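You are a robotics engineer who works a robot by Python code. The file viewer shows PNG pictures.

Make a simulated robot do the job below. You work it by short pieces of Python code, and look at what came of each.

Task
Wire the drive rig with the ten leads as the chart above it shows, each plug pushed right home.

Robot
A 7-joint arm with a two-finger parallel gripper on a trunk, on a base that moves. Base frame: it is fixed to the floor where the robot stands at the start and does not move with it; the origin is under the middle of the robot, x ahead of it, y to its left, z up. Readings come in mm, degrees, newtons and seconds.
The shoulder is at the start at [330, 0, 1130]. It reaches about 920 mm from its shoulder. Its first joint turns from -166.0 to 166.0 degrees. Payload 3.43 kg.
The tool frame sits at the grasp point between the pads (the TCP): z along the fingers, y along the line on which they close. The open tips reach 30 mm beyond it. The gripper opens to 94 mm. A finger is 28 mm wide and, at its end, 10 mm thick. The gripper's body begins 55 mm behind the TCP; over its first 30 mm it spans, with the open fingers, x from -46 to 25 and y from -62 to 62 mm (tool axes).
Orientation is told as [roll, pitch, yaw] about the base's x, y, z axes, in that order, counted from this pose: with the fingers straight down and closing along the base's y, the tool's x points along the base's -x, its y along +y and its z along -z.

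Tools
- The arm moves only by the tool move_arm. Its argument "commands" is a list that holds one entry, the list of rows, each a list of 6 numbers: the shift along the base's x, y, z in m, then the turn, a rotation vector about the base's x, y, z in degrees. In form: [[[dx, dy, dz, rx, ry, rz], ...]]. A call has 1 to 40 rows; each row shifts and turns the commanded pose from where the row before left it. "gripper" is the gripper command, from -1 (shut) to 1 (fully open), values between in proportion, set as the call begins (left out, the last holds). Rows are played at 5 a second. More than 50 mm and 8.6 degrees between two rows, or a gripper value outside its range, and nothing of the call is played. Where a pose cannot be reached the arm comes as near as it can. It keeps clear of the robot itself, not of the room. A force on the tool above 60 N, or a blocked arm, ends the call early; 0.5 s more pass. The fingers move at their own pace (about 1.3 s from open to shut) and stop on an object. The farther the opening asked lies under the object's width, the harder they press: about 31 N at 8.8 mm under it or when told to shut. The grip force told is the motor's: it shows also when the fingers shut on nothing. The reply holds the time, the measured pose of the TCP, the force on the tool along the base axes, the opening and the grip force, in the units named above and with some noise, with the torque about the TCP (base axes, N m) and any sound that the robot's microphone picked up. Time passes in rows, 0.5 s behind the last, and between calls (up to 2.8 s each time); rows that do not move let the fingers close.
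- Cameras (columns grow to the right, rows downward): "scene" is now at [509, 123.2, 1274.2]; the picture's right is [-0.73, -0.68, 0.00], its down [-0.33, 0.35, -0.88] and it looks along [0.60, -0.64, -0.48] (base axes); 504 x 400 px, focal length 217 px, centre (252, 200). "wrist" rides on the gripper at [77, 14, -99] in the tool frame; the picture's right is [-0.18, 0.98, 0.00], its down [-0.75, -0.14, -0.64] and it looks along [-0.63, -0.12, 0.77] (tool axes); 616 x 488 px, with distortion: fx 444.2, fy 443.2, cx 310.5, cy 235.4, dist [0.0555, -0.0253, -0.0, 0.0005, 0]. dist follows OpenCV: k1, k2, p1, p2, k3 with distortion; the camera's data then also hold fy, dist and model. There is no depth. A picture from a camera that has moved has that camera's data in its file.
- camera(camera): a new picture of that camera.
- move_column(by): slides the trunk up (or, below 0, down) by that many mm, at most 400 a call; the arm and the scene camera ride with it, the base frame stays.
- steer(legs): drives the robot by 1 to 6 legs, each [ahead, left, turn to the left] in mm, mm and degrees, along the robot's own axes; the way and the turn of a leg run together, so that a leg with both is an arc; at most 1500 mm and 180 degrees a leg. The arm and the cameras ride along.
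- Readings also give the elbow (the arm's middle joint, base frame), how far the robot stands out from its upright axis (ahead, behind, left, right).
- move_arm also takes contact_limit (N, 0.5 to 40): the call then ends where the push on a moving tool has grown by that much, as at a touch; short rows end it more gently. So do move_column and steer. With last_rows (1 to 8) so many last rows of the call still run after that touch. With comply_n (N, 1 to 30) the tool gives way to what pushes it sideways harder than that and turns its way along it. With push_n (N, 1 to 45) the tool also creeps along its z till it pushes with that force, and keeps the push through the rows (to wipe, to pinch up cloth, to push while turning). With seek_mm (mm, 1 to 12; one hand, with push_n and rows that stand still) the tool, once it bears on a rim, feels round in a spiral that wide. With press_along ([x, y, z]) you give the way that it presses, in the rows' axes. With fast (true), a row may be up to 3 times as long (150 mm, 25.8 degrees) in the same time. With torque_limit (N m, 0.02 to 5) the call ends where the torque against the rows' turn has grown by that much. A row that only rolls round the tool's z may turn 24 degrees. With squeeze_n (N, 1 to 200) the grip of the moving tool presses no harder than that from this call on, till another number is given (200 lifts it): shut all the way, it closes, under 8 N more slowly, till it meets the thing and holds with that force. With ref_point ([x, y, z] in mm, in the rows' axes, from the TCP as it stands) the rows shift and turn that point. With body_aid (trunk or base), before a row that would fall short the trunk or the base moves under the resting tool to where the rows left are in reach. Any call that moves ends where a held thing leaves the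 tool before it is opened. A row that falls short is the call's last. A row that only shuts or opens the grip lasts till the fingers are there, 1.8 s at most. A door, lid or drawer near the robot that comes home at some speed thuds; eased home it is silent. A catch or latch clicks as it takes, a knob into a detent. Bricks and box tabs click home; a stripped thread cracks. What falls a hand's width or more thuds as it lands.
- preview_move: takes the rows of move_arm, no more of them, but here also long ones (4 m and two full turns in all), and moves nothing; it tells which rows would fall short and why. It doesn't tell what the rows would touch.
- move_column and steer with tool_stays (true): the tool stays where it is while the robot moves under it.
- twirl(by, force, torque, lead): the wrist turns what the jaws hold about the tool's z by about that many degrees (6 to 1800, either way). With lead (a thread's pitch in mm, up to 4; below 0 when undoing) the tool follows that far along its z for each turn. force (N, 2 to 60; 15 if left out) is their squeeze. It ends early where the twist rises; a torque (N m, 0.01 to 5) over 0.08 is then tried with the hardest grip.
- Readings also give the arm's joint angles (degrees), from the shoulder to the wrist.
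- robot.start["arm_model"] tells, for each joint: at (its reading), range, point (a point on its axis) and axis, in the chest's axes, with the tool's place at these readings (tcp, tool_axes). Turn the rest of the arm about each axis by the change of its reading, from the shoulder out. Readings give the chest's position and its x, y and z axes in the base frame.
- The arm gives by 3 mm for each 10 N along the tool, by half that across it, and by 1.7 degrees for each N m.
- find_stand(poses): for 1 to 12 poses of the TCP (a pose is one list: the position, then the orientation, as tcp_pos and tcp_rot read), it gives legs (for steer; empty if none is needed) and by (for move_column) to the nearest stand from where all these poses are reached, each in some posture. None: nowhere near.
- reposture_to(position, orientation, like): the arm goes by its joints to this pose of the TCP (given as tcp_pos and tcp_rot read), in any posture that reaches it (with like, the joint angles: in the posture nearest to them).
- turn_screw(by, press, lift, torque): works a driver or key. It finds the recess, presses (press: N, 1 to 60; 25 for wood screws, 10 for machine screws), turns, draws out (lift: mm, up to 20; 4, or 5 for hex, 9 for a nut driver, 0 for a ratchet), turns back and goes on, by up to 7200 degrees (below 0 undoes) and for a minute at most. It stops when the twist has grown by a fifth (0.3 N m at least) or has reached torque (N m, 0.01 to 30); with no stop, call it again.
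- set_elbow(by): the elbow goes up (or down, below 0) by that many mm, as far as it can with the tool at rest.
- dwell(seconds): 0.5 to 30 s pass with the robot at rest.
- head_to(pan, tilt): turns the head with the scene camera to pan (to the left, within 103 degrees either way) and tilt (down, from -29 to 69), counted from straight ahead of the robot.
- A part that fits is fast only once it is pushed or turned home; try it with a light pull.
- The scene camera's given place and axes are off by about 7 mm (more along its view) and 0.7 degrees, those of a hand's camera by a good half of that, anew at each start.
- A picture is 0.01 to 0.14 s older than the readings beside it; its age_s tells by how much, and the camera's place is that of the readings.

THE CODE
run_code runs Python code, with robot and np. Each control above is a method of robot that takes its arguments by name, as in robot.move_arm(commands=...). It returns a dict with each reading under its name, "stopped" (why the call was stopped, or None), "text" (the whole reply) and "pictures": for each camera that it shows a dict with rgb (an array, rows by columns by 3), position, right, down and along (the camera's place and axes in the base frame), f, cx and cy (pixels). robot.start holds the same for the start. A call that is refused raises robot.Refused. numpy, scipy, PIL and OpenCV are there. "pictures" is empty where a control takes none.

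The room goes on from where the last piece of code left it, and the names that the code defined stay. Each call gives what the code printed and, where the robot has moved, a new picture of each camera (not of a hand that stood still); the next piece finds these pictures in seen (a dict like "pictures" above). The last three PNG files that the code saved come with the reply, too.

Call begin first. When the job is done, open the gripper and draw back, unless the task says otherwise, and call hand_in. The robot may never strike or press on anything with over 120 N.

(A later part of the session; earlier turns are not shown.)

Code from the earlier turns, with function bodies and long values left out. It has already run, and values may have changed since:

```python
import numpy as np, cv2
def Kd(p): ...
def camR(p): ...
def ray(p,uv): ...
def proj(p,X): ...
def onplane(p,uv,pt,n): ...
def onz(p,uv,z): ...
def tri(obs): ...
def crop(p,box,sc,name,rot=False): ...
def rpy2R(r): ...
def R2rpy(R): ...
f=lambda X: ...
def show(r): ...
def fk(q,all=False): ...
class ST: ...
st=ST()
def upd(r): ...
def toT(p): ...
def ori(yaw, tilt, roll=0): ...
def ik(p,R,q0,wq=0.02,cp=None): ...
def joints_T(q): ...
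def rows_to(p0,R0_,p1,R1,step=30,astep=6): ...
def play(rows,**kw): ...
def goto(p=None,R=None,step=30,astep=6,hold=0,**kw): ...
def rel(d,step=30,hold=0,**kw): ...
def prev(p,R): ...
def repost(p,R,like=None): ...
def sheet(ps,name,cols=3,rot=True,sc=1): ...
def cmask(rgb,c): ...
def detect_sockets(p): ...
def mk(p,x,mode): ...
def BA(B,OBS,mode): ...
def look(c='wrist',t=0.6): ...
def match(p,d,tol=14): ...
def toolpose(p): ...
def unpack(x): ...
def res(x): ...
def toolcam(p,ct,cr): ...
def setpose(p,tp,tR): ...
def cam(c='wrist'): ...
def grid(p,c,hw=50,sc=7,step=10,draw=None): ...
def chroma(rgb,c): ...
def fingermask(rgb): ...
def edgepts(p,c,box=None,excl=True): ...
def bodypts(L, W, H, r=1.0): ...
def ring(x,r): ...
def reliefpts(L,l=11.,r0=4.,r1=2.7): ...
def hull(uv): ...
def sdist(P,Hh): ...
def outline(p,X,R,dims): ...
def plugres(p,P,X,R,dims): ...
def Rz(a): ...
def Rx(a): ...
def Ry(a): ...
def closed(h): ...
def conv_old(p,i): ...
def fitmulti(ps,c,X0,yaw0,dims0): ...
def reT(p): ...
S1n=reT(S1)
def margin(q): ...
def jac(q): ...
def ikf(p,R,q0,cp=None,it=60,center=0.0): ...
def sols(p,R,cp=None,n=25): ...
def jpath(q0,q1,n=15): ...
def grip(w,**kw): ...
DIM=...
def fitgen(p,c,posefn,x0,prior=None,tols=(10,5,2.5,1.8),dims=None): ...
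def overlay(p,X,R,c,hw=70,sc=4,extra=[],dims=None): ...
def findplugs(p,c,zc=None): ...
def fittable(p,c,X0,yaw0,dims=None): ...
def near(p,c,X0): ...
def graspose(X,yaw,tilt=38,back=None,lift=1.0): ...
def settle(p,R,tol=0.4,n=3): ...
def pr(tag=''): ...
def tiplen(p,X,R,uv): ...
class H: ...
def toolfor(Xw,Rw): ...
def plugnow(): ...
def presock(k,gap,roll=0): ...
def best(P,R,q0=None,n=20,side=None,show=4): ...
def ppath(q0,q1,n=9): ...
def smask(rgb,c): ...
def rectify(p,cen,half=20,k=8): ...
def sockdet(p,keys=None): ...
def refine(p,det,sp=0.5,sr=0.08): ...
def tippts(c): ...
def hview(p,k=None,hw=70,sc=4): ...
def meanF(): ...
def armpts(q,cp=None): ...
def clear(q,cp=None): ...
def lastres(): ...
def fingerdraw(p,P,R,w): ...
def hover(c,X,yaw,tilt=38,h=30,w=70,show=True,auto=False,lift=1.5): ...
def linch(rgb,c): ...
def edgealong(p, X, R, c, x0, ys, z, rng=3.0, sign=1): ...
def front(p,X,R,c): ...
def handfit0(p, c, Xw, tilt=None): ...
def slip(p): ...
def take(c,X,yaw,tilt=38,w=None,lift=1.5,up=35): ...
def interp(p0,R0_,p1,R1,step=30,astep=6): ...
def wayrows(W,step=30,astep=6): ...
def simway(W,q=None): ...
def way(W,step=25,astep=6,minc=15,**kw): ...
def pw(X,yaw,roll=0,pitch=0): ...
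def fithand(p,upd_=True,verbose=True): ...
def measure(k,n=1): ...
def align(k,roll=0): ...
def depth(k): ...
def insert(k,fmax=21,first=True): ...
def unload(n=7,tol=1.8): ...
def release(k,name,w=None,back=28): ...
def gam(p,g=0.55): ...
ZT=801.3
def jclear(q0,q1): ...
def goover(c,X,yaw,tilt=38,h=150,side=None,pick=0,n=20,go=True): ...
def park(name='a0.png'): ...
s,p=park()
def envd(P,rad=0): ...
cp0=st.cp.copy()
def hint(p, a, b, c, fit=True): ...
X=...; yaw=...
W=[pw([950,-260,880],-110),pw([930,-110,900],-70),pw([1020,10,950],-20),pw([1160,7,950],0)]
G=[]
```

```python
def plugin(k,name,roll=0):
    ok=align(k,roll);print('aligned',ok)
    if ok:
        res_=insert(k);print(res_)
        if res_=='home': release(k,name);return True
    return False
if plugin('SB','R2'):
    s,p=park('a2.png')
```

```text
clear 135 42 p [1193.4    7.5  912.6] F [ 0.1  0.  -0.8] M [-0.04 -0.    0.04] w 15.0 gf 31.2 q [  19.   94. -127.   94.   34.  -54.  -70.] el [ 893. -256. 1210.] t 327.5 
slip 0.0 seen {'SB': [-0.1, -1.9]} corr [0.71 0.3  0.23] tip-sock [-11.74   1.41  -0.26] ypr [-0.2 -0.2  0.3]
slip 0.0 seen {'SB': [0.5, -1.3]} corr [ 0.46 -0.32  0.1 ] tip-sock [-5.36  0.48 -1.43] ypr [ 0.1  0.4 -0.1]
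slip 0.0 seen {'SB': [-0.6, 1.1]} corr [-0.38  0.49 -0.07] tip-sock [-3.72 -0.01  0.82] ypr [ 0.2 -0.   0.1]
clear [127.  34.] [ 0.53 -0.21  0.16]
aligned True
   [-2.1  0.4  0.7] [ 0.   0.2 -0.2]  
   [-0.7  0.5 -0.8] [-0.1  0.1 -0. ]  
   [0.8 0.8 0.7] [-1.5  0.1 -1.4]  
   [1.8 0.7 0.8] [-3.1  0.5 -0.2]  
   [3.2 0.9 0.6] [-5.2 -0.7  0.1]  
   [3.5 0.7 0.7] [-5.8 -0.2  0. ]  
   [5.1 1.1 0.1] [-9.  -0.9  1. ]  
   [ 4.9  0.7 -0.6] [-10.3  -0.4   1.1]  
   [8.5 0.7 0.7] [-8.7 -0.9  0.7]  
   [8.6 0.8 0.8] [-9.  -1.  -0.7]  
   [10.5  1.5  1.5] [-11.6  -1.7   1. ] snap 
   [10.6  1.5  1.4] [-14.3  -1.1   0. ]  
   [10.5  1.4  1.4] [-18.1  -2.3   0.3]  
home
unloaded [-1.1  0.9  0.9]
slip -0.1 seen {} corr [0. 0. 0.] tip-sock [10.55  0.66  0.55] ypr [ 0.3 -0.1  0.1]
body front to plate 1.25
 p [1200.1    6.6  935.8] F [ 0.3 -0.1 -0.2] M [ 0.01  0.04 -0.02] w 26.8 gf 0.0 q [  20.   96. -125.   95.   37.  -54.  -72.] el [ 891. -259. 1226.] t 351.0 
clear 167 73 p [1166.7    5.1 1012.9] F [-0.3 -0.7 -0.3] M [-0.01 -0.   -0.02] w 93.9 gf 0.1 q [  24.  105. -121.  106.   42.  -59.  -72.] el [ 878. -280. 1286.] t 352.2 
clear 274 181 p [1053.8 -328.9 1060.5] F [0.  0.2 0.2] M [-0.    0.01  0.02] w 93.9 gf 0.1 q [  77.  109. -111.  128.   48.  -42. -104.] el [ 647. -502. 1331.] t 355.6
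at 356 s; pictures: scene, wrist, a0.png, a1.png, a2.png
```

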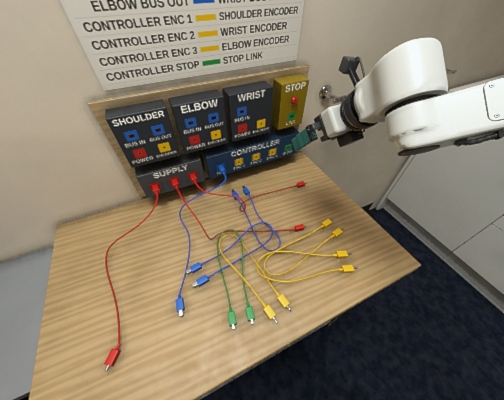

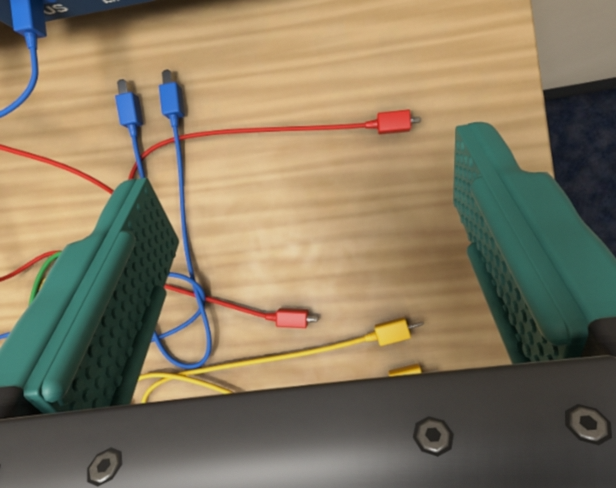

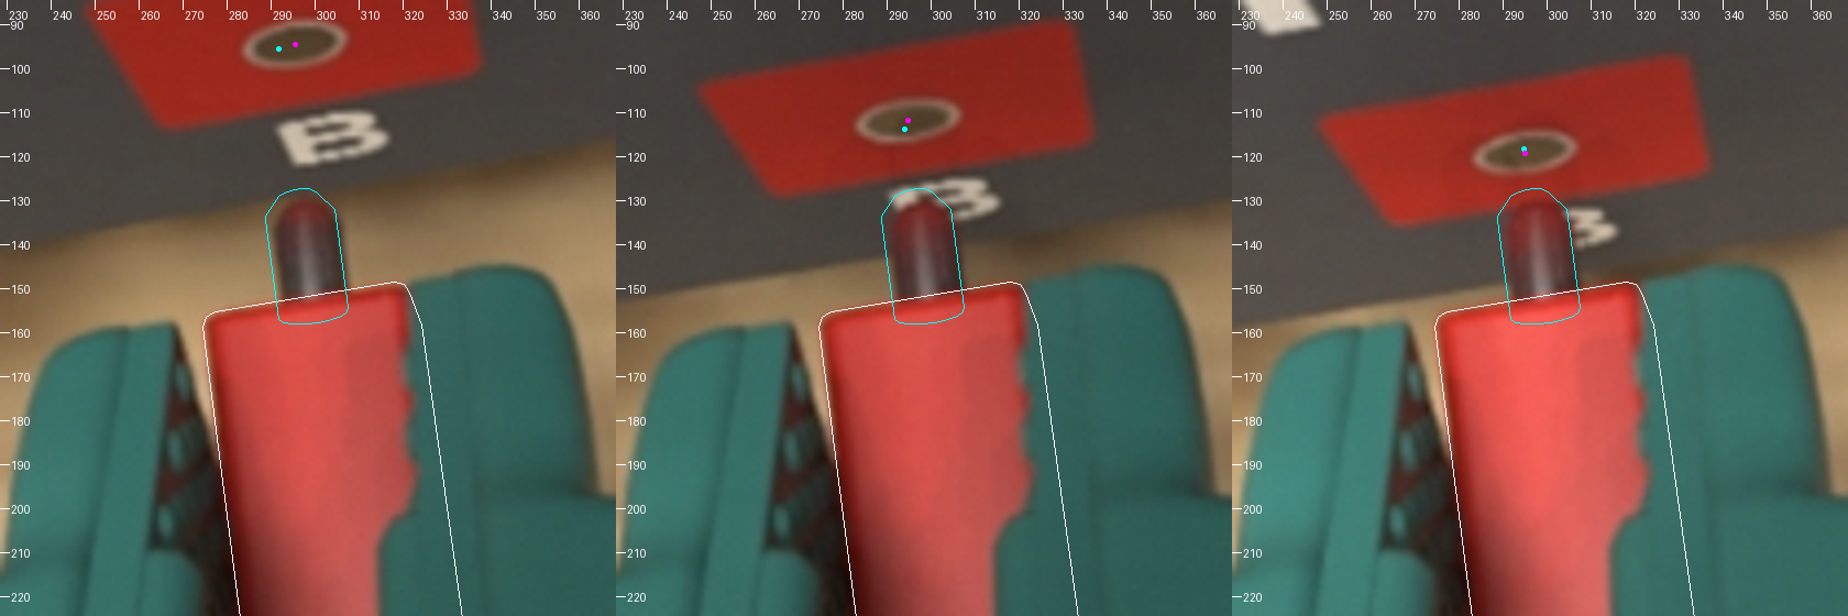

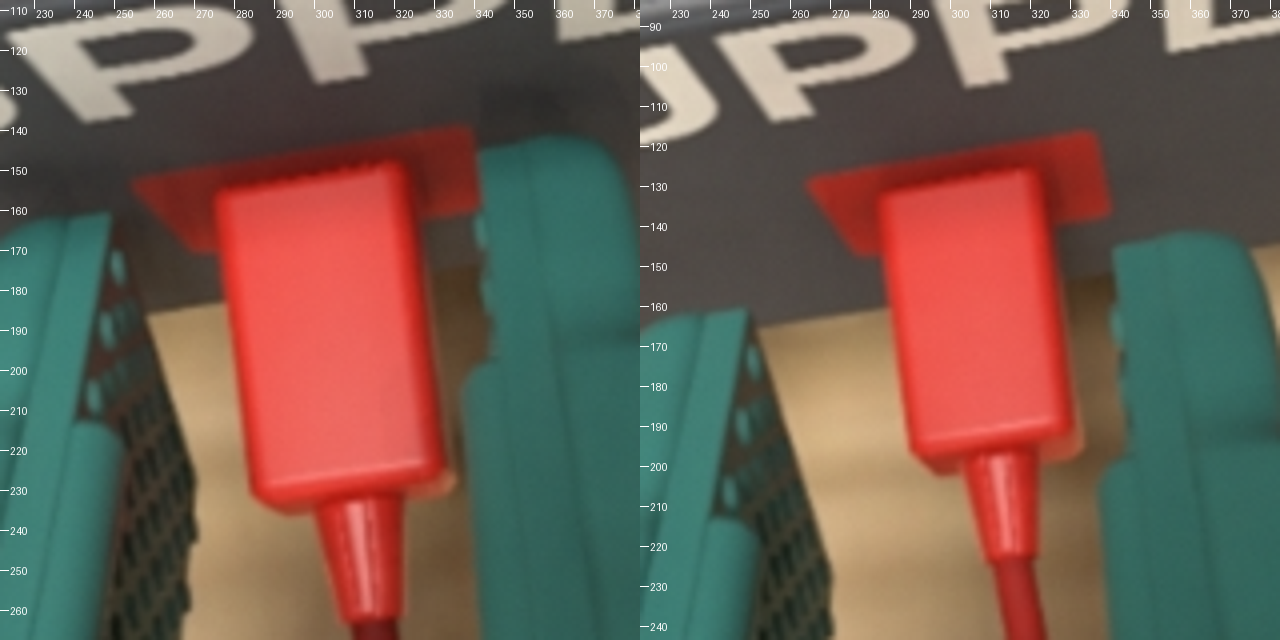

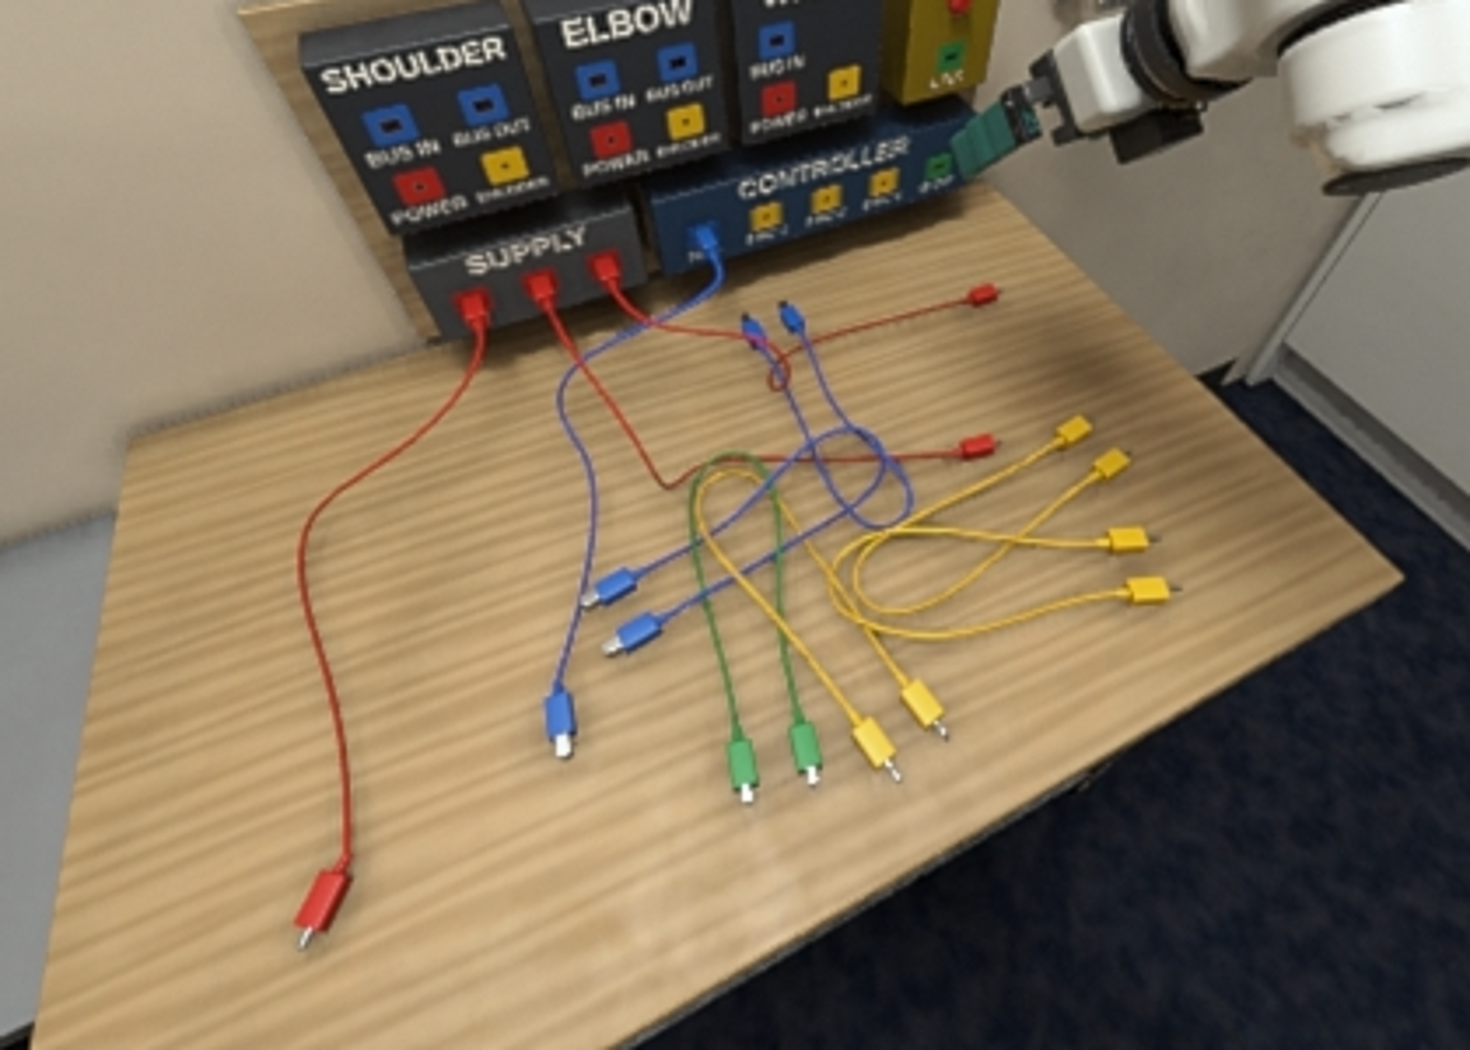

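```python
print('table corners',onz(S1n,[(88,215),(10,398),(342,175),(503,325)],801).round(0))
X,yaw=np.array([1200.5,-199,808.8]),1.0
way([(np.array([1120,-230,980]),ori(0,38))])
X,yaw=hover('b',X,yaw,show=False,h=45);print(clear(st.q))
take('b',X,yaw,up=25);print(clear(st.q))
```

```text
table corners [[1309.  370.  801.]
 [ 882.  359.  801.]
 [1313. -494.  801.]
 [ 769. -504.  801.]]
clear 197 129 p [1120.9 -230.7  978.4] F [0.5 0.2 0.4] M [-0.    0.01  0.  ] w 93.9 gf 0.1 q [  62.   86. -116.  118.   17.  -54.  -91.] el [ 734. -476. 1179.] t 358.0 
plug [1201.9 -198.7  808.8] -0.2 0.42 239
(np.float64(96.00735527660788), np.float64(73.37937856471422))
plug [1201.5 -199.1  808.8] -0.4 0.67 223
down p [1168.2 -199.1  831.3] F [-0.2 -0.1  0.7] M [-0.02  0.   -0.01] w 24.0 gf 0.1 q [  52.   69. -120.   93.    3.  -46.  -88.] el [ 766. -415. 1068.] t 364.9 
shut p [1167.3 -199.1  831.3] F [ 0.8 -0.9 -0.3] M [ 0.   -0.01 -0.01] w 15.1 gf 30.9 q [  52.   69. -120.   93.    3.  -46.  -88.] el [ 770. -409. 1069.] t 367.0 
in hand [ 3.5  -0.35 41.23] edge 95
slip 0.0 (np.float64(75.24896149653262), np.float64(53.12608354961128))
at 369 s; pictures: scene, wrist, a0.png
```

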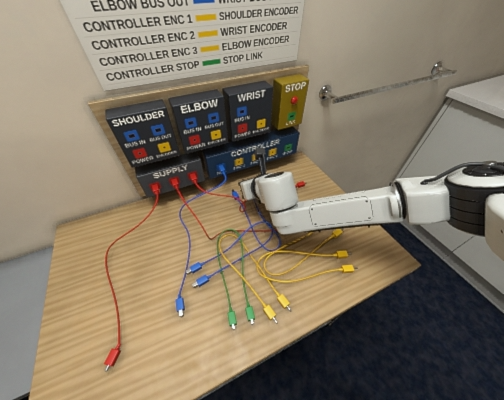

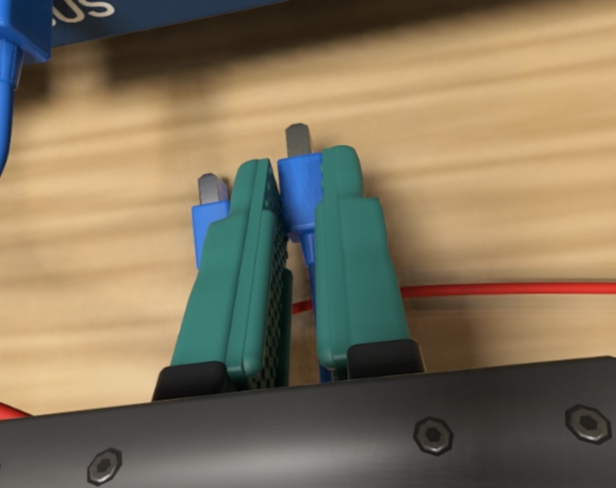

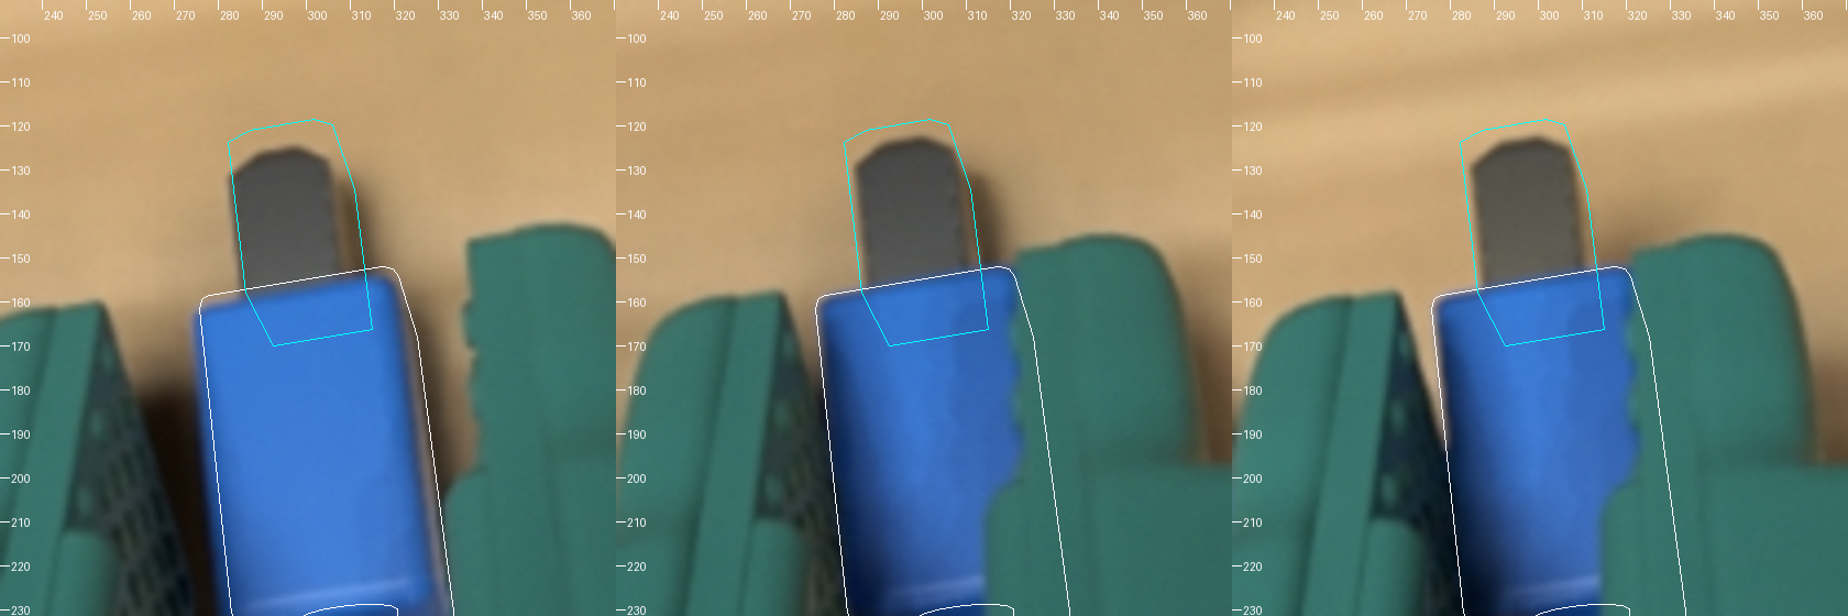

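```python
W=[pw([1170,-230,900],0),pw([1150,-270,1020],0),pw([1100,-280,1120],0)];simway(W)
G=[]
for w_ in W:
    if not way([w_],step=12): break
    G.append(look('scene'))
sheet([g['rgb'][80:350,60:400] for g in G],'a0.png',2,False,2.3)
```

```text
sim [1135. -230.  923.] [  61.   80. -119.  110.   11.  -51.  -91.] clear [97. 75.] err 0.0
  sim [1115. -270. 1043.] [  68.   95. -112.  121.   25.  -49.  -94.] clear [165. 119.] err 0.0
  sim [1065. -280. 1143.] [  77.  108. -101.  133.   39.  -49.  -95.] clear [253. 161.] err 0.0
   every row is in reach
clear 140 115 p [1135.9 -230.   921.7] F [-0.2 -0.1 -0.4] M [-0.02 -0.02 -0.01] w 15.1 gf 30.9 q [  60.   80. -119.  110.   10.  -51.  -91.] el [ 740. -462. 1135.] t 370.4 
clear 235 146 p [1114.1 -269.2 1043.7] F [-0.6  0.1  0. ] M [-0.04  0.02  0.  ] w 15.1 gf 31.0 q [  68.   96. -112.  122.   26.  -49.  -93.] el [ 705. -493. 1243.] t 373.6 
clear 316 220 p [1065.  -281.8 1142.5] F [-0.2 -0.5 -0.5] M [-0.02 -0.02  0.03] w 15.1 gf 30.9 q [  77.  110. -102.  132.   40.  -48.  -94.] el [ 650. -499. 1340.] t 377.0
at 378 s; pictures: scene, wrist, a0.png
```

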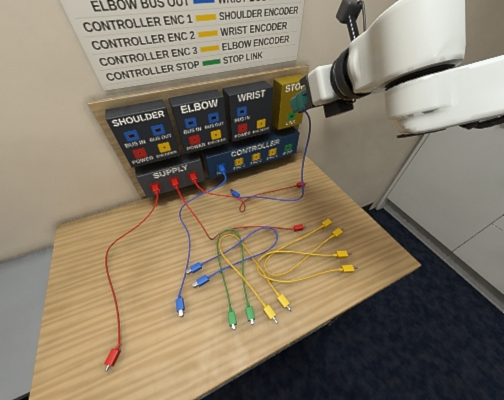

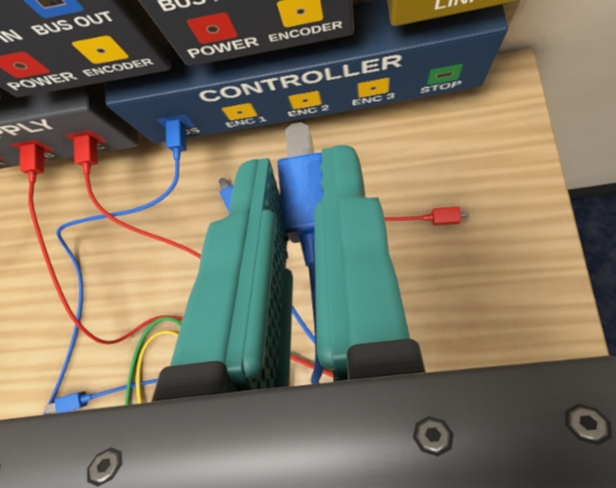

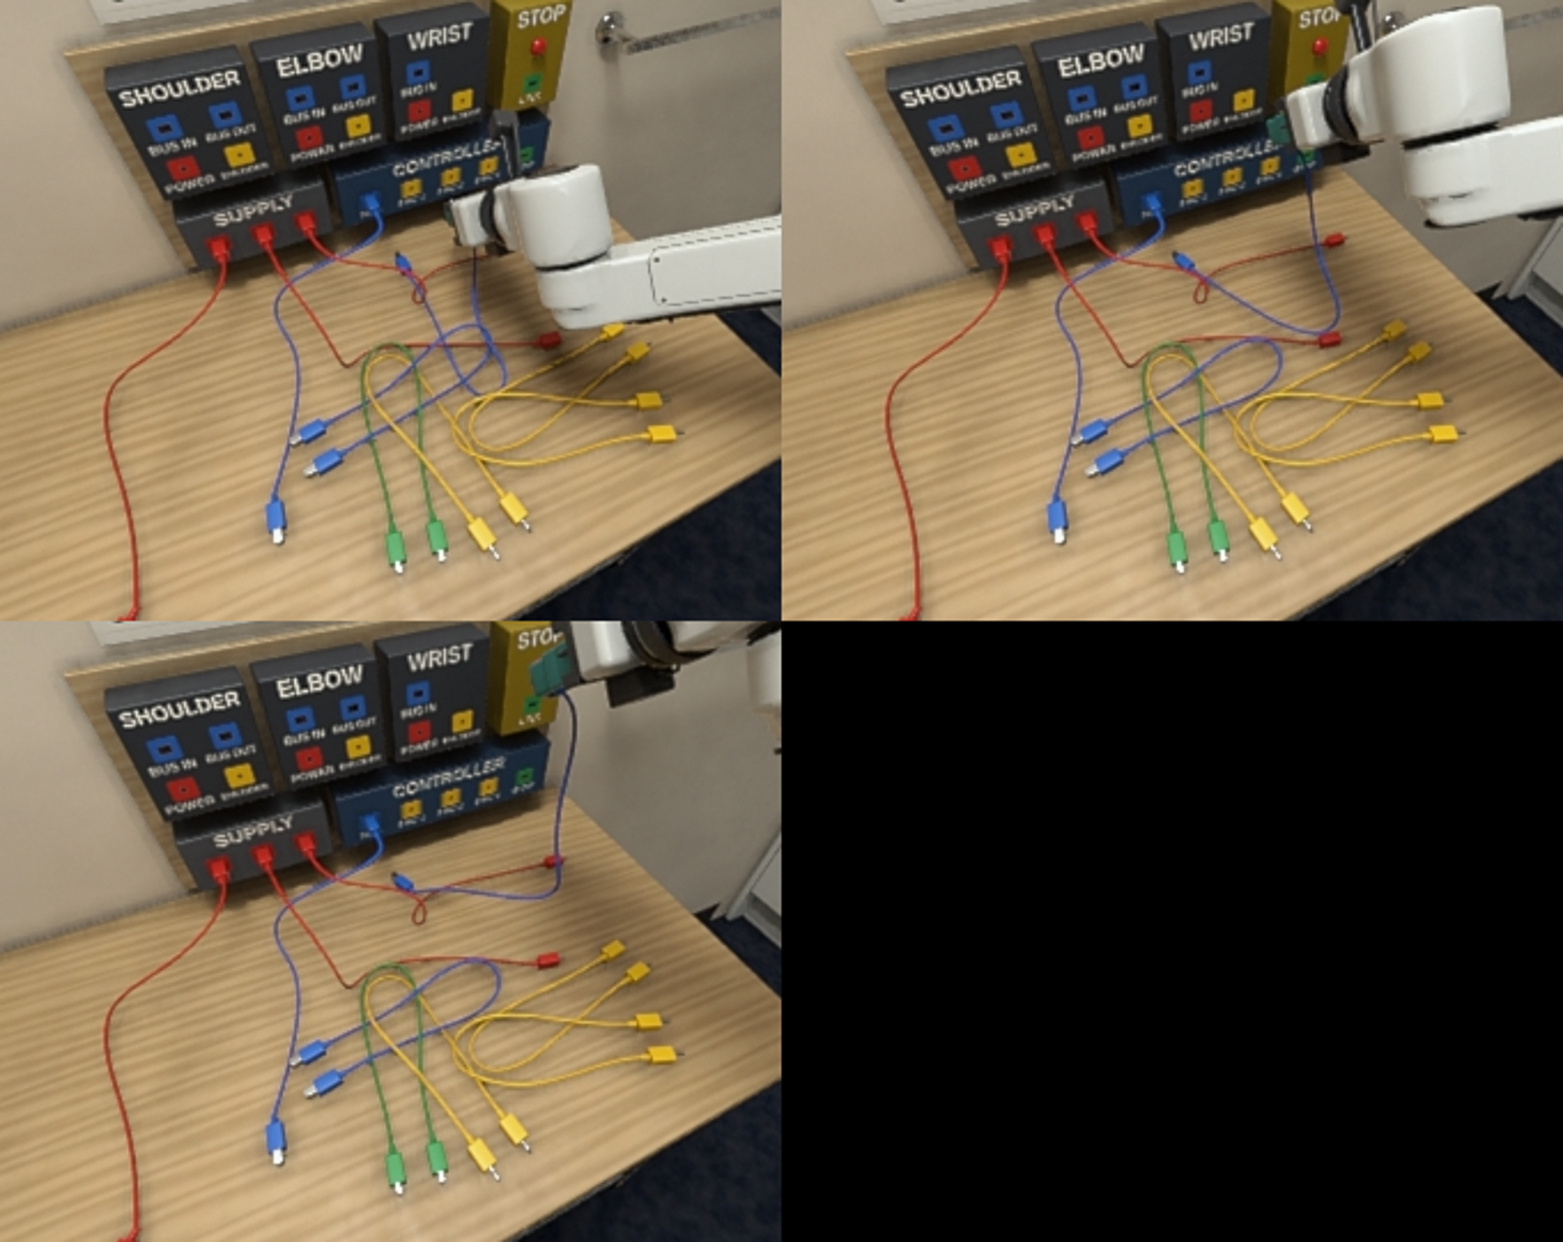

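```python
print(st.r['trunk travel left (down, up)'])
upd(robot.move_column(by=80,contact_limit=6));pr();s1=look('scene')
upd(robot.move_column(by=85,contact_limit=6));pr();s2=look('scene',1.5)
sheet([g['rgb'][60:350,60:420] for g in (s1,s2)],'a0.png',2,False,2.5)
```

```text
[-415.0, 195.0]
 p [1066.  -281.3 1222.4] F [ 0.1  1.  -0.6] M [-0.01 -0.04  0.03] w 15.1 gf 30.9 q [  77.  109. -102.  132.   40.  -48.  -94.] el [ 647. -498. 1415.] t 383.4 
 p [1066.6 -280.4 1307.3] F [-0.5  0.6 -0.5] M [0.03 0.02 0.  ] w 15.1 gf 31.0 q [  77.  110. -102.  132.   40.  -48.  -94.] el [ 651. -500. 1504.] t 390.0
at 392 s; pictures: scene, wrist, a0.png
```

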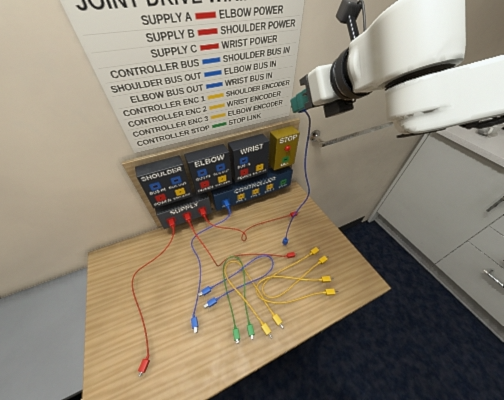

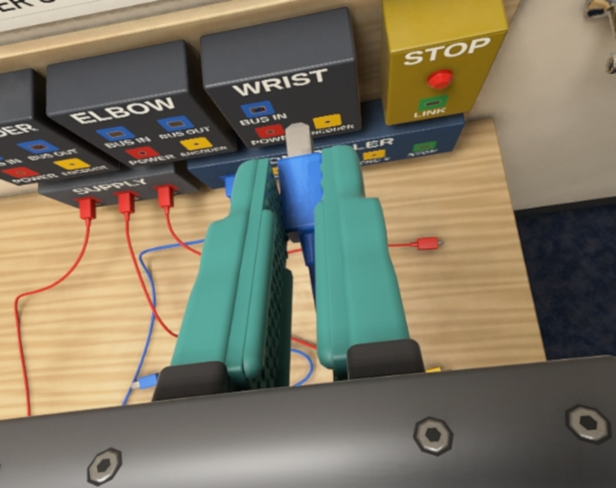

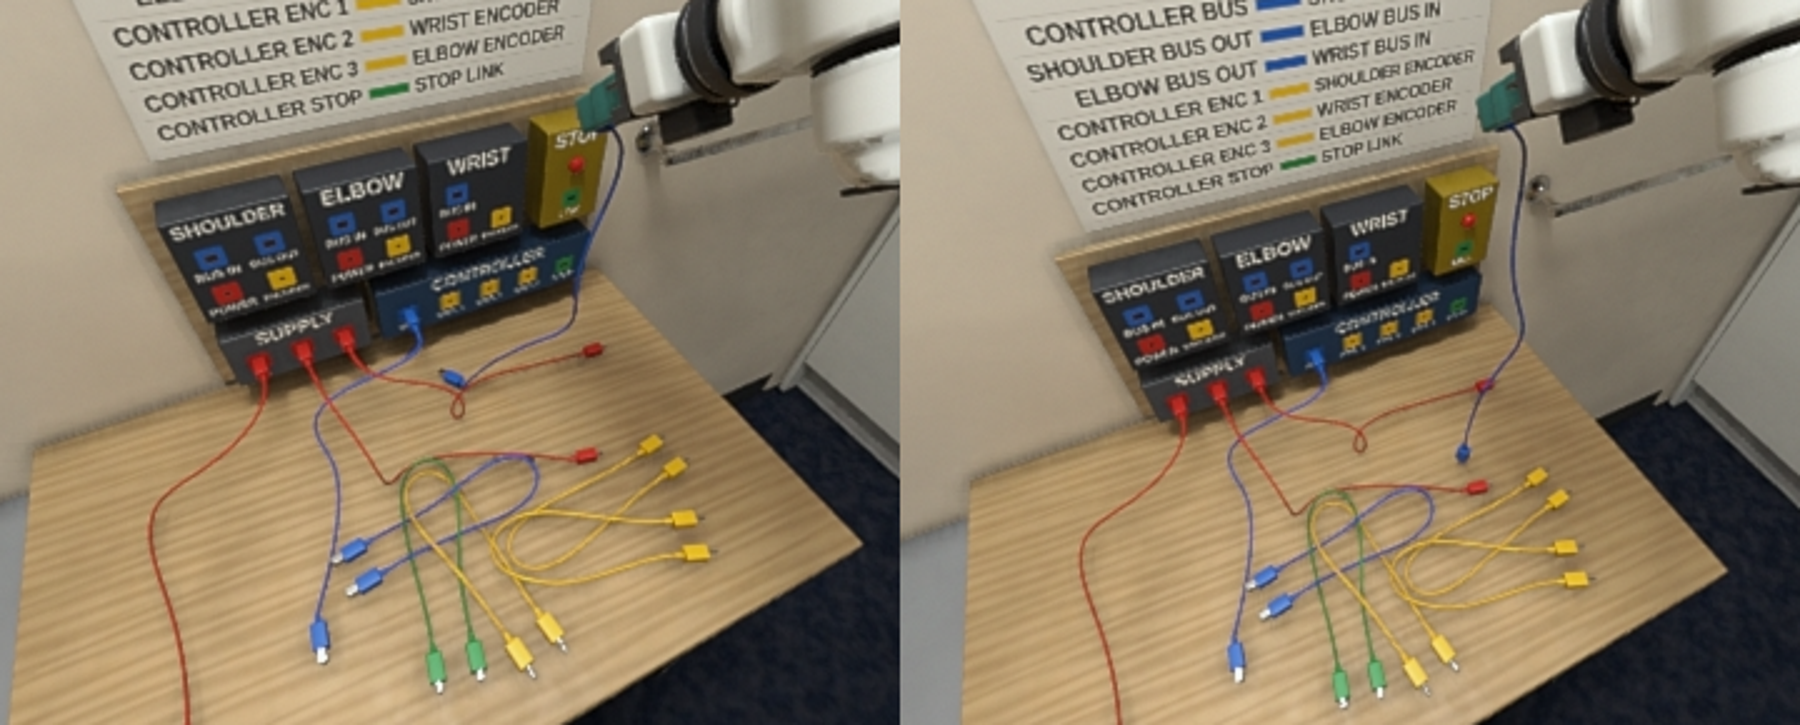

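```python
W=[pw([1060,-250,1335],0),pw([1060,0,1335],15),pw([1130,220,1335],35),pw([1230,335,1320],40)];simway(W)
G=[]
for w_ in W:
    if not way([w_],step=12,astep=3): break
    G.append(look('scene'))
upd(robot.head_to(pan=5,tilt=52));G[0]=look('scene',2)
sheet(G,'a0.png',2,False,1.6)
```

```text
sim [1025. -250. 1358.] [ 81. 114. -92. 141.  48. -53. -93.] clear [351. 259.] err 0.0
  sim [1027.   -9. 1358.] [ 46. 115. -93. 138.  48. -66. -83.] clear [373. 275.] err 0.0
  sim [1102.  200. 1358.] [  16.  113. -103.  107.   55.  -49. -100.] clear [274. 186.] err 0.0
  sim [1204.  312. 1343.] [  -9.  107. -113.   65.   76.  -36. -128.] clear [162.  81.] err 0.0
   every row is in reach
clear 379 287 p [1025.3 -251.7 1358. ] F [-0.8  0.4  0.7] M [-0.02  0.   -0.02] w 15.1 gf 30.6 q [ 80. 110. -90. 141.  48. -57. -96.] el [ 633. -502. 1516.] t 393.1 
clear 373 275 p [1025.7   -8.  1356.1] F [-0.3 -0.3 -0.2] M [-0.02 -0.02  0.  ] w 15.1 gf 30.6 q [ 45. 107. -89. 138.  48. -73. -88.] el [ 810. -390. 1492.] t 398.7 
clear 274 187 p [1101.   199.  1358.3] F [ 0.   0.2 -1.1] M [ 0.04 -0.    0.01] w 15.1 gf 30.8 q [  16.  104.  -94.  107.   53.  -57. -106.] el [ 888. -229. 1471.] t 404.1 
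clear 163 82 p [1202.2  311.5 1342.8] F [-0.9 -0.2  0. ] M [ 0.    0.02 -0.02] w 15.1 gf 31.2 q [  -7.  100.  -98.   65.   66.  -45. -132.] el [ 888.  -79. 1442.] t 408.2
at 413 s; pictures: scene, wrist, a0.png
```

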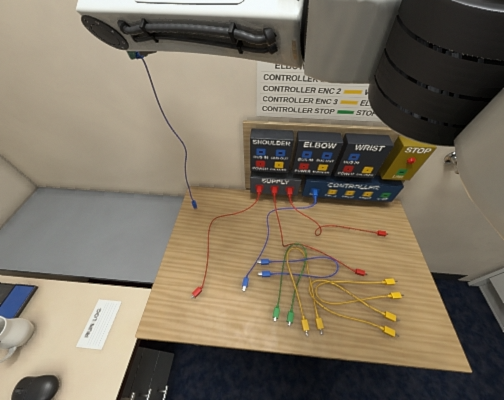

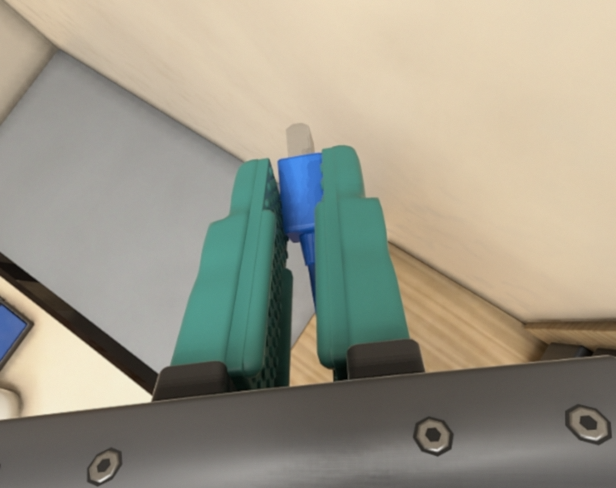

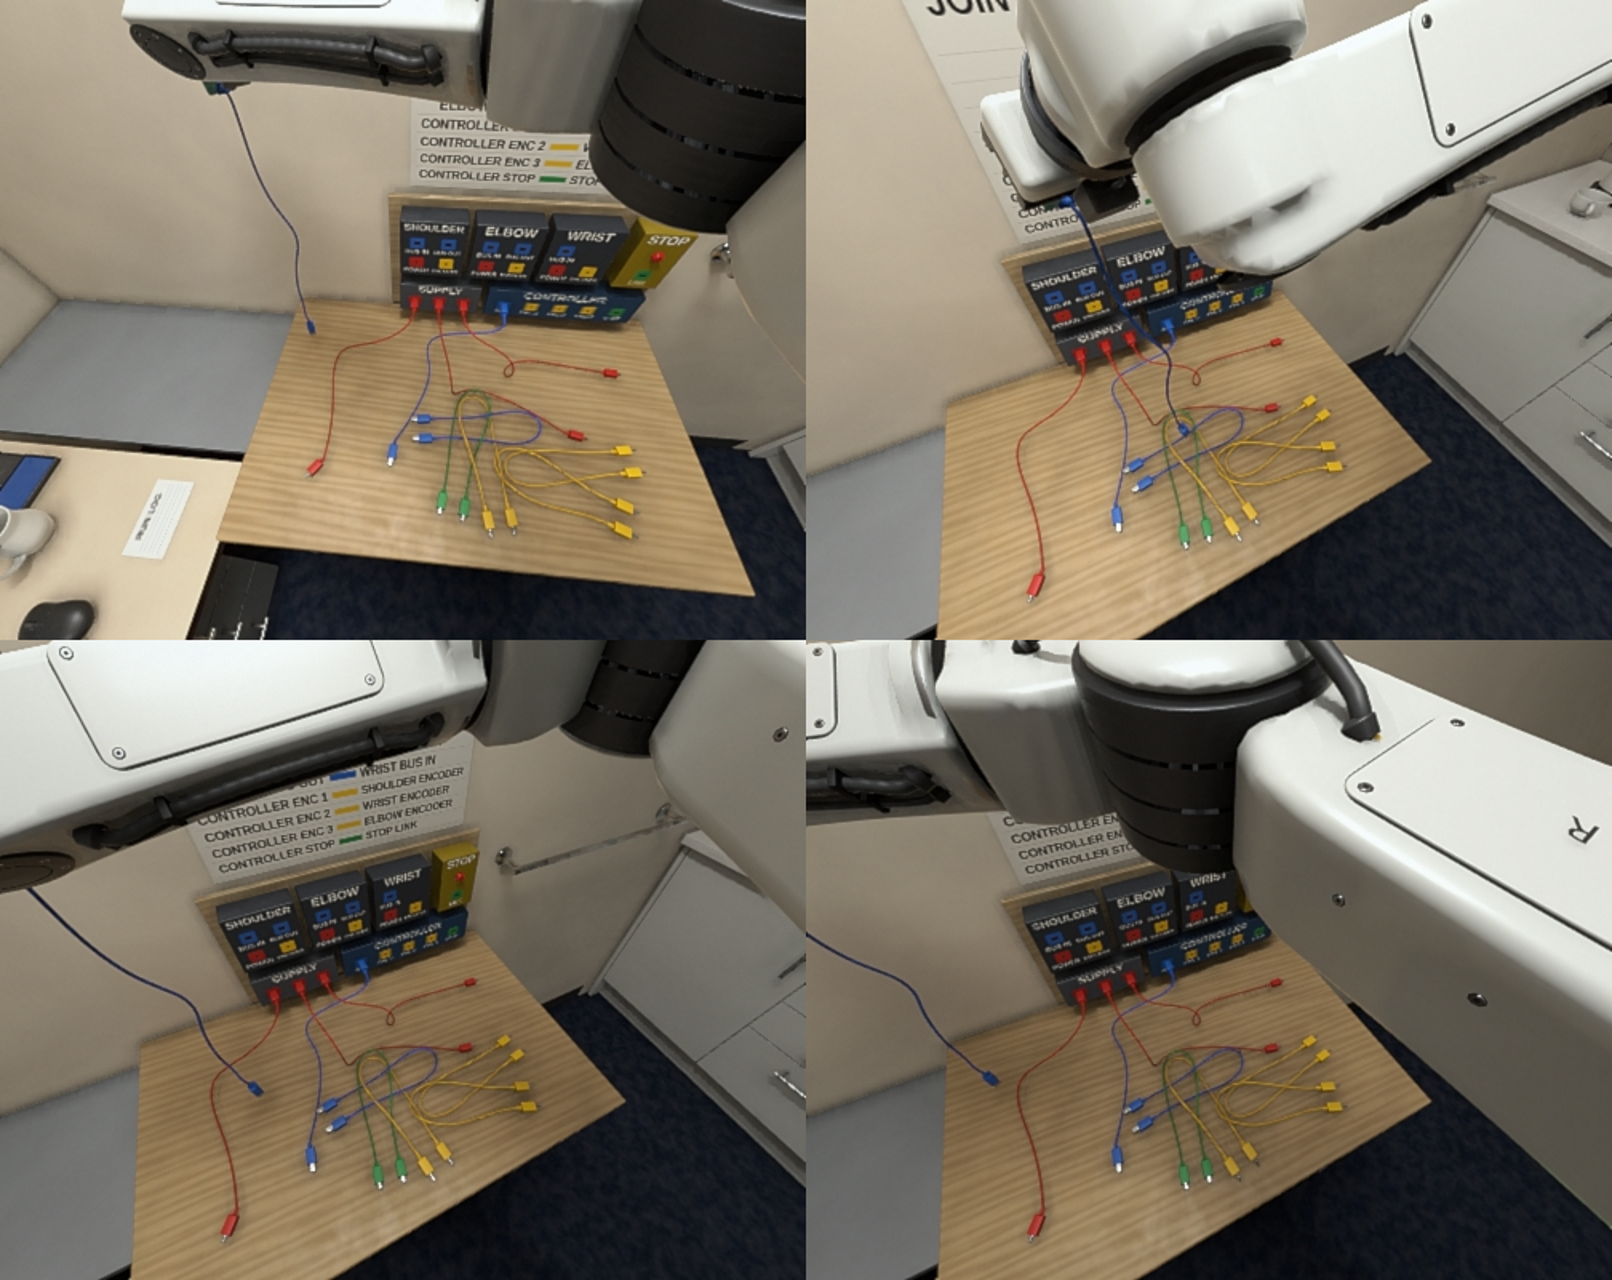

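```python
upd(robot.move_column(by=-45,contact_limit=6));pr()
way([pw([1175,330,1255],50)],step=10,astep=3)
upd(robot.move_column(by=-50));pr()
way([pw([1110,330,1190],65)],step=10,astep=3)
upd(robot.move_column(by=-70));pr()
G=[look('scene')]
W=[pw([1000,330,1040],90),pw([900,330,930],120),pw([835,325,850],135)];simway(W)
sheet(G,'a0.png',1,False,2)
```

```text
p [1202.9  311.7 1298.9] F [ 1.3  0.4 -0.2] M [-0.01 -0.01  0.  ] w 15.1 gf 31.0 q [  -7.  100.  -98.   65.   67.  -45. -133.] el [ 889.  -79. 1398.] t 416.5 
clear 194 127 p [1153.6  303.9 1275.7] F [0.  0.2 0. ] M [ 0.04 -0.01 -0.01] w 15.1 gf 31.0 q [   1.   98.  -97.   80.   63.  -42. -133.] el [ 899. -129. 1391.] t 418.2 
 p [1152.5  305.6 1225.9] F [-1.3  0.1 -0.9] M [-0.04  0.01  0.01] w 15.1 gf 31.0 q [   1.   99.  -98.   80.   64.  -42. -132.] el [ 896. -131. 1346.] t 419.5 
clear 216 154 p [1096.7  296.1 1212.8] F [ 0.4 -0.8 -0.3] M [ 0.02 -0.    0.01] w 15.1 gf 31.0 q [   7.   98.  -96.   92.   72.  -36. -146.] el [ 902. -172. 1342.] t 421.1 
 p [1095.6  296.6 1143.8] F [ 0.6 -0.5 -1.1] M [-0.01  0.01  0.02] w 15.1 gf 31.1 q [   7.   99.  -96.   92.   73.  -36. -146.] el [ 900. -172. 1274.] t 422.6 
  sim [1000.  295. 1063.] [   9.  101. -107.  103.   90.  -19. -172.] clear [188. 142.] err 5.0
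  sim [918. 300. 953.] [  -8.  105. -145.   88.   33.   34. -128.] clear [180. 111.] err 34.3
  sim [860. 301. 873.] [ -12.   93. -145.   79.   19.   41. -129.] clear [101.  69.] err 0.0
   would fall short: row 4, 5, 6, 7, 8, 9, 10, 11 (row 4: joint 7 at its end (1 is at the shoulder); short by 15.0 mm and 3.0 degrees; another posture of the arm reaches the last pose; with body_aid the robot looks for a place from which the rows are in reach)
at 423 s; pictures: scene, wrist, a0.png
```

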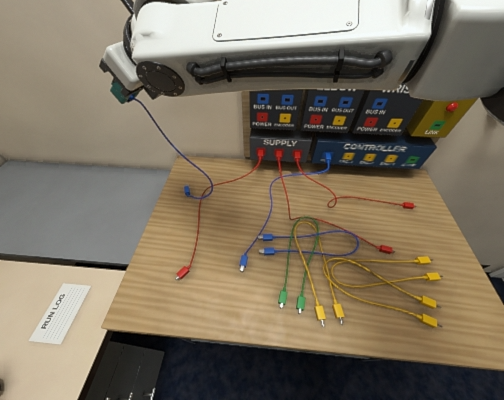

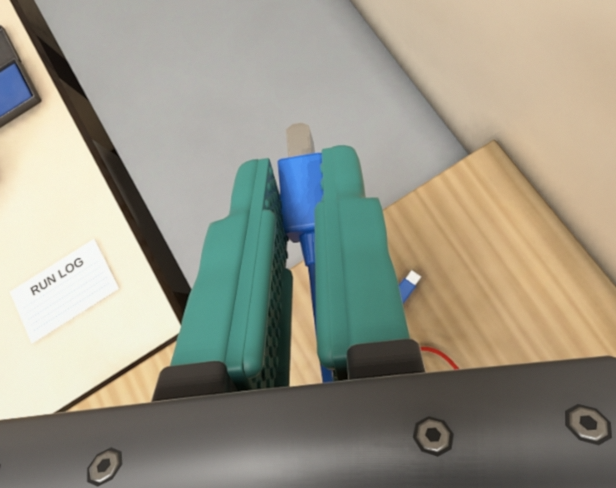

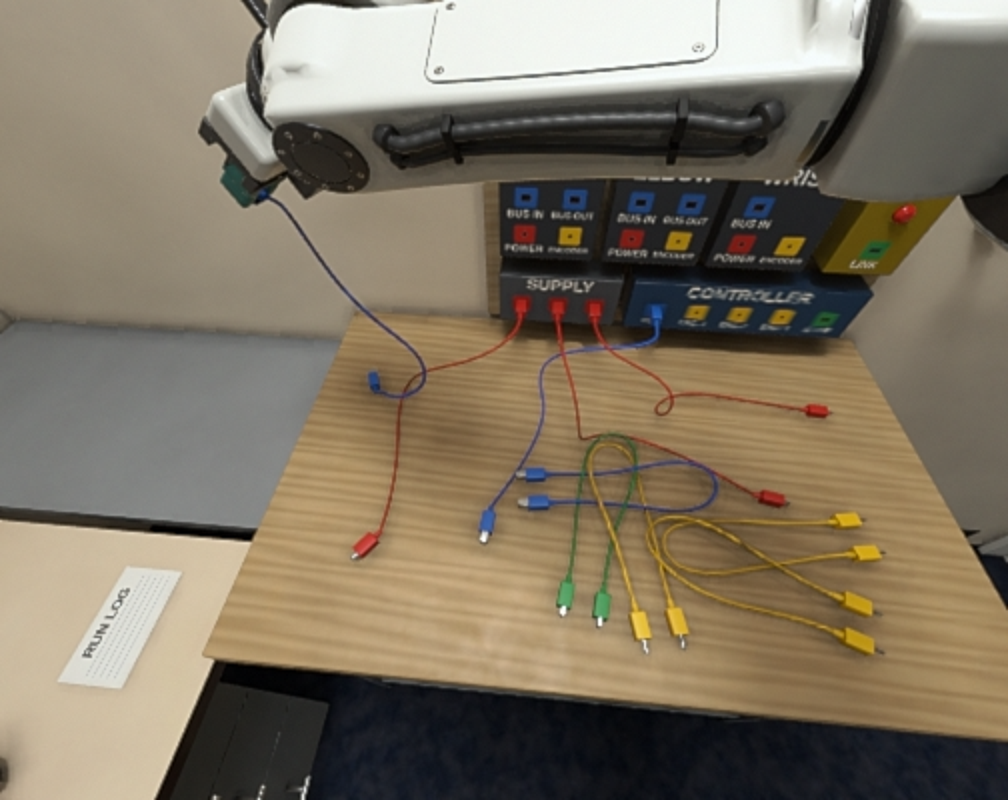

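```python
P2,R2=pw([980,325,1010],100)
for q0 in ([15,80,-100,95,-70,35,-45],[15,70,-95,95,-85,40,-40],[15,90,-110,95,-30,20,-90]):
    q,e=ikf(P2,R2,q0,center=.1);print(q.round(0),round(e,2));ppath(st.q,q,7)
```

```text
[  9.  80. -93.  74. -61.  44. -51.] 0.0
[1110.  329. 1121.] [65. -0.  0.] [201. 154.]
[1132.  354. 1186.] [ 64. -17.   0.] [209. 154.]
[1114.  371. 1231.] [ 71. -29.  -0.] [215. 146.]
[1070.  380. 1237.] [ 82. -34.  -3.] [190. 139.]
[1021.  380. 1196.] [ 93. -29.  -5.] [164. 144.]
[ 986.  364. 1115.] [100. -17.  -3.] [147. 154.]
[ 980.  325. 1010.] [100.  -0.   0.] [132. 146.]
[  8.  75. -85.  74. -70.  50. -48.] 0.0
[1110.  329. 1121.] [65. -0.  0.] [201. 154.]
[1129.  359. 1197.] [ 65. -19.   1.] [210. 151.]
[1105.  375. 1250.] [ 72. -32.   0.] [218. 143.]
[1056.  381. 1257.] [ 85. -37.  -3.] [189. 140.]
[1006.  379. 1212.] [ 97. -32.  -6.] [163. 148.]
[ 977.  364. 1123.] [102. -19.  -4.] [146. 156.]
[ 980.  325. 1010.] [100.  -0.  -0.] [130. 146.]
[   8.   92. -111.   78.  -34.   32.  -65.] 0.0
[1110.  329. 1121.] [65. -0.  0.] [201. 154.]
[1133.  346. 1159.] [ 64. -12.  -1.] [205. 154.]
[1124.  362. 1184.] [ 69. -21.  -2.] [212. 149.]
[1093.  374. 1184.] [ 77. -24.  -3.] [202. 139.]
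[1049.  376. 1152.] [ 87. -22.  -4.] [178. 137.]
[1008.  362. 1091.] [ 95. -13.  -3.] [160. 148.]
[ 980.  325. 1010.] [100.  -0.   0.] [146. 146.]
at 423 s; pictures: none, as the robot has not moved
```

```python
repost(P2,R2,q);pr()
W=[pw([900,325,920],115),pw([835,315,840],125)];simway(W)
way(W,step=12,astep=3)
s=look('scene');crop(s,(60,120,400,380),3,'a0.png')
```

```text
Traceback (most recent call last):
  File "code66", line 2, in <module>
    repost(P2,R2,q);pr()
    ~~~~~~^^^^^^^^^
Refused: it found no way there; nothing moved
at 423 s; pictures: scene, wrist
```

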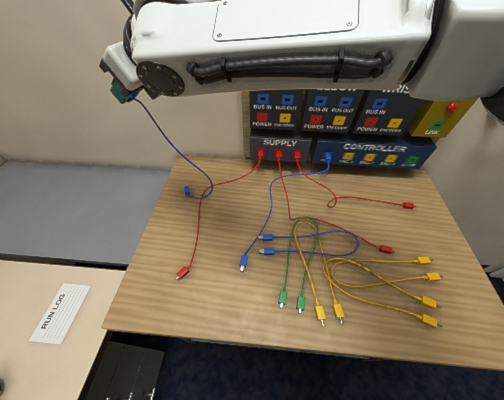

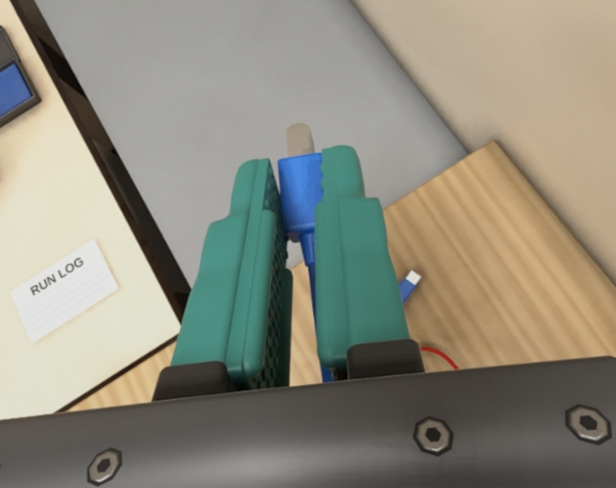

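```python
W=[pw([1000,315,1000],72)];simway(W)
way(W,step=12,astep=3)
P2,R2=pw([940,315,940],100)
for q0 in ([12,85,-115,85,-40,30,-65],[15,70,-100,90,-70,40,-50]):
    q,e=ikf(P2,R2,q0,center=.1);print(q.round(0),round(e,2));ppath(st.q,q,5)
    try: repost(P2,R2,q);pr();break
    except robot.Refused as ex: print(ex)
```

```text
sim [ 990.  282. 1023.] [  13.   84. -103.  110.   44.  -37. -133.] clear [202. 147.] err 0.0
   every row is in reach
clear 244 148 p [ 987.6  283.2 1022.8] F [-0.1 -0.4  0. ] M [-0.02  0.02  0.  ] w 15.1 gf 31.3 q [  14.   84. -102.  110.   44.  -37. -133.] el [ 896. -210. 1172.] t 426.6 
[  11.   83. -109.   83.  -50.   28.  -57.] 0.0
[ 998.  316. 1000.] [72. -0.  0.] [245. 148.]
[1017.  350. 1060.] [ 73. -16.   0.] [237. 141.]
[ 991.  365. 1077.] [ 83. -23.  -1.] [230. 143.]
[ 953.  358. 1033.] [ 94. -17.  -2.] [208. 155.]
[940. 315. 940.] [100.  -0.   0.] [178. 149.]
 p [946.4 281.8 961.5] F [ 0.1 -0.3 -0.2] M [-0.02 -0.01  0.  ] w 15.0 gf 30.4 q [  10.   82. -109.   82.  -51.   28.  -57.] el [ 895. -193. 1161.] t 430.6
at 431 s; pictures: scene, wrist
```

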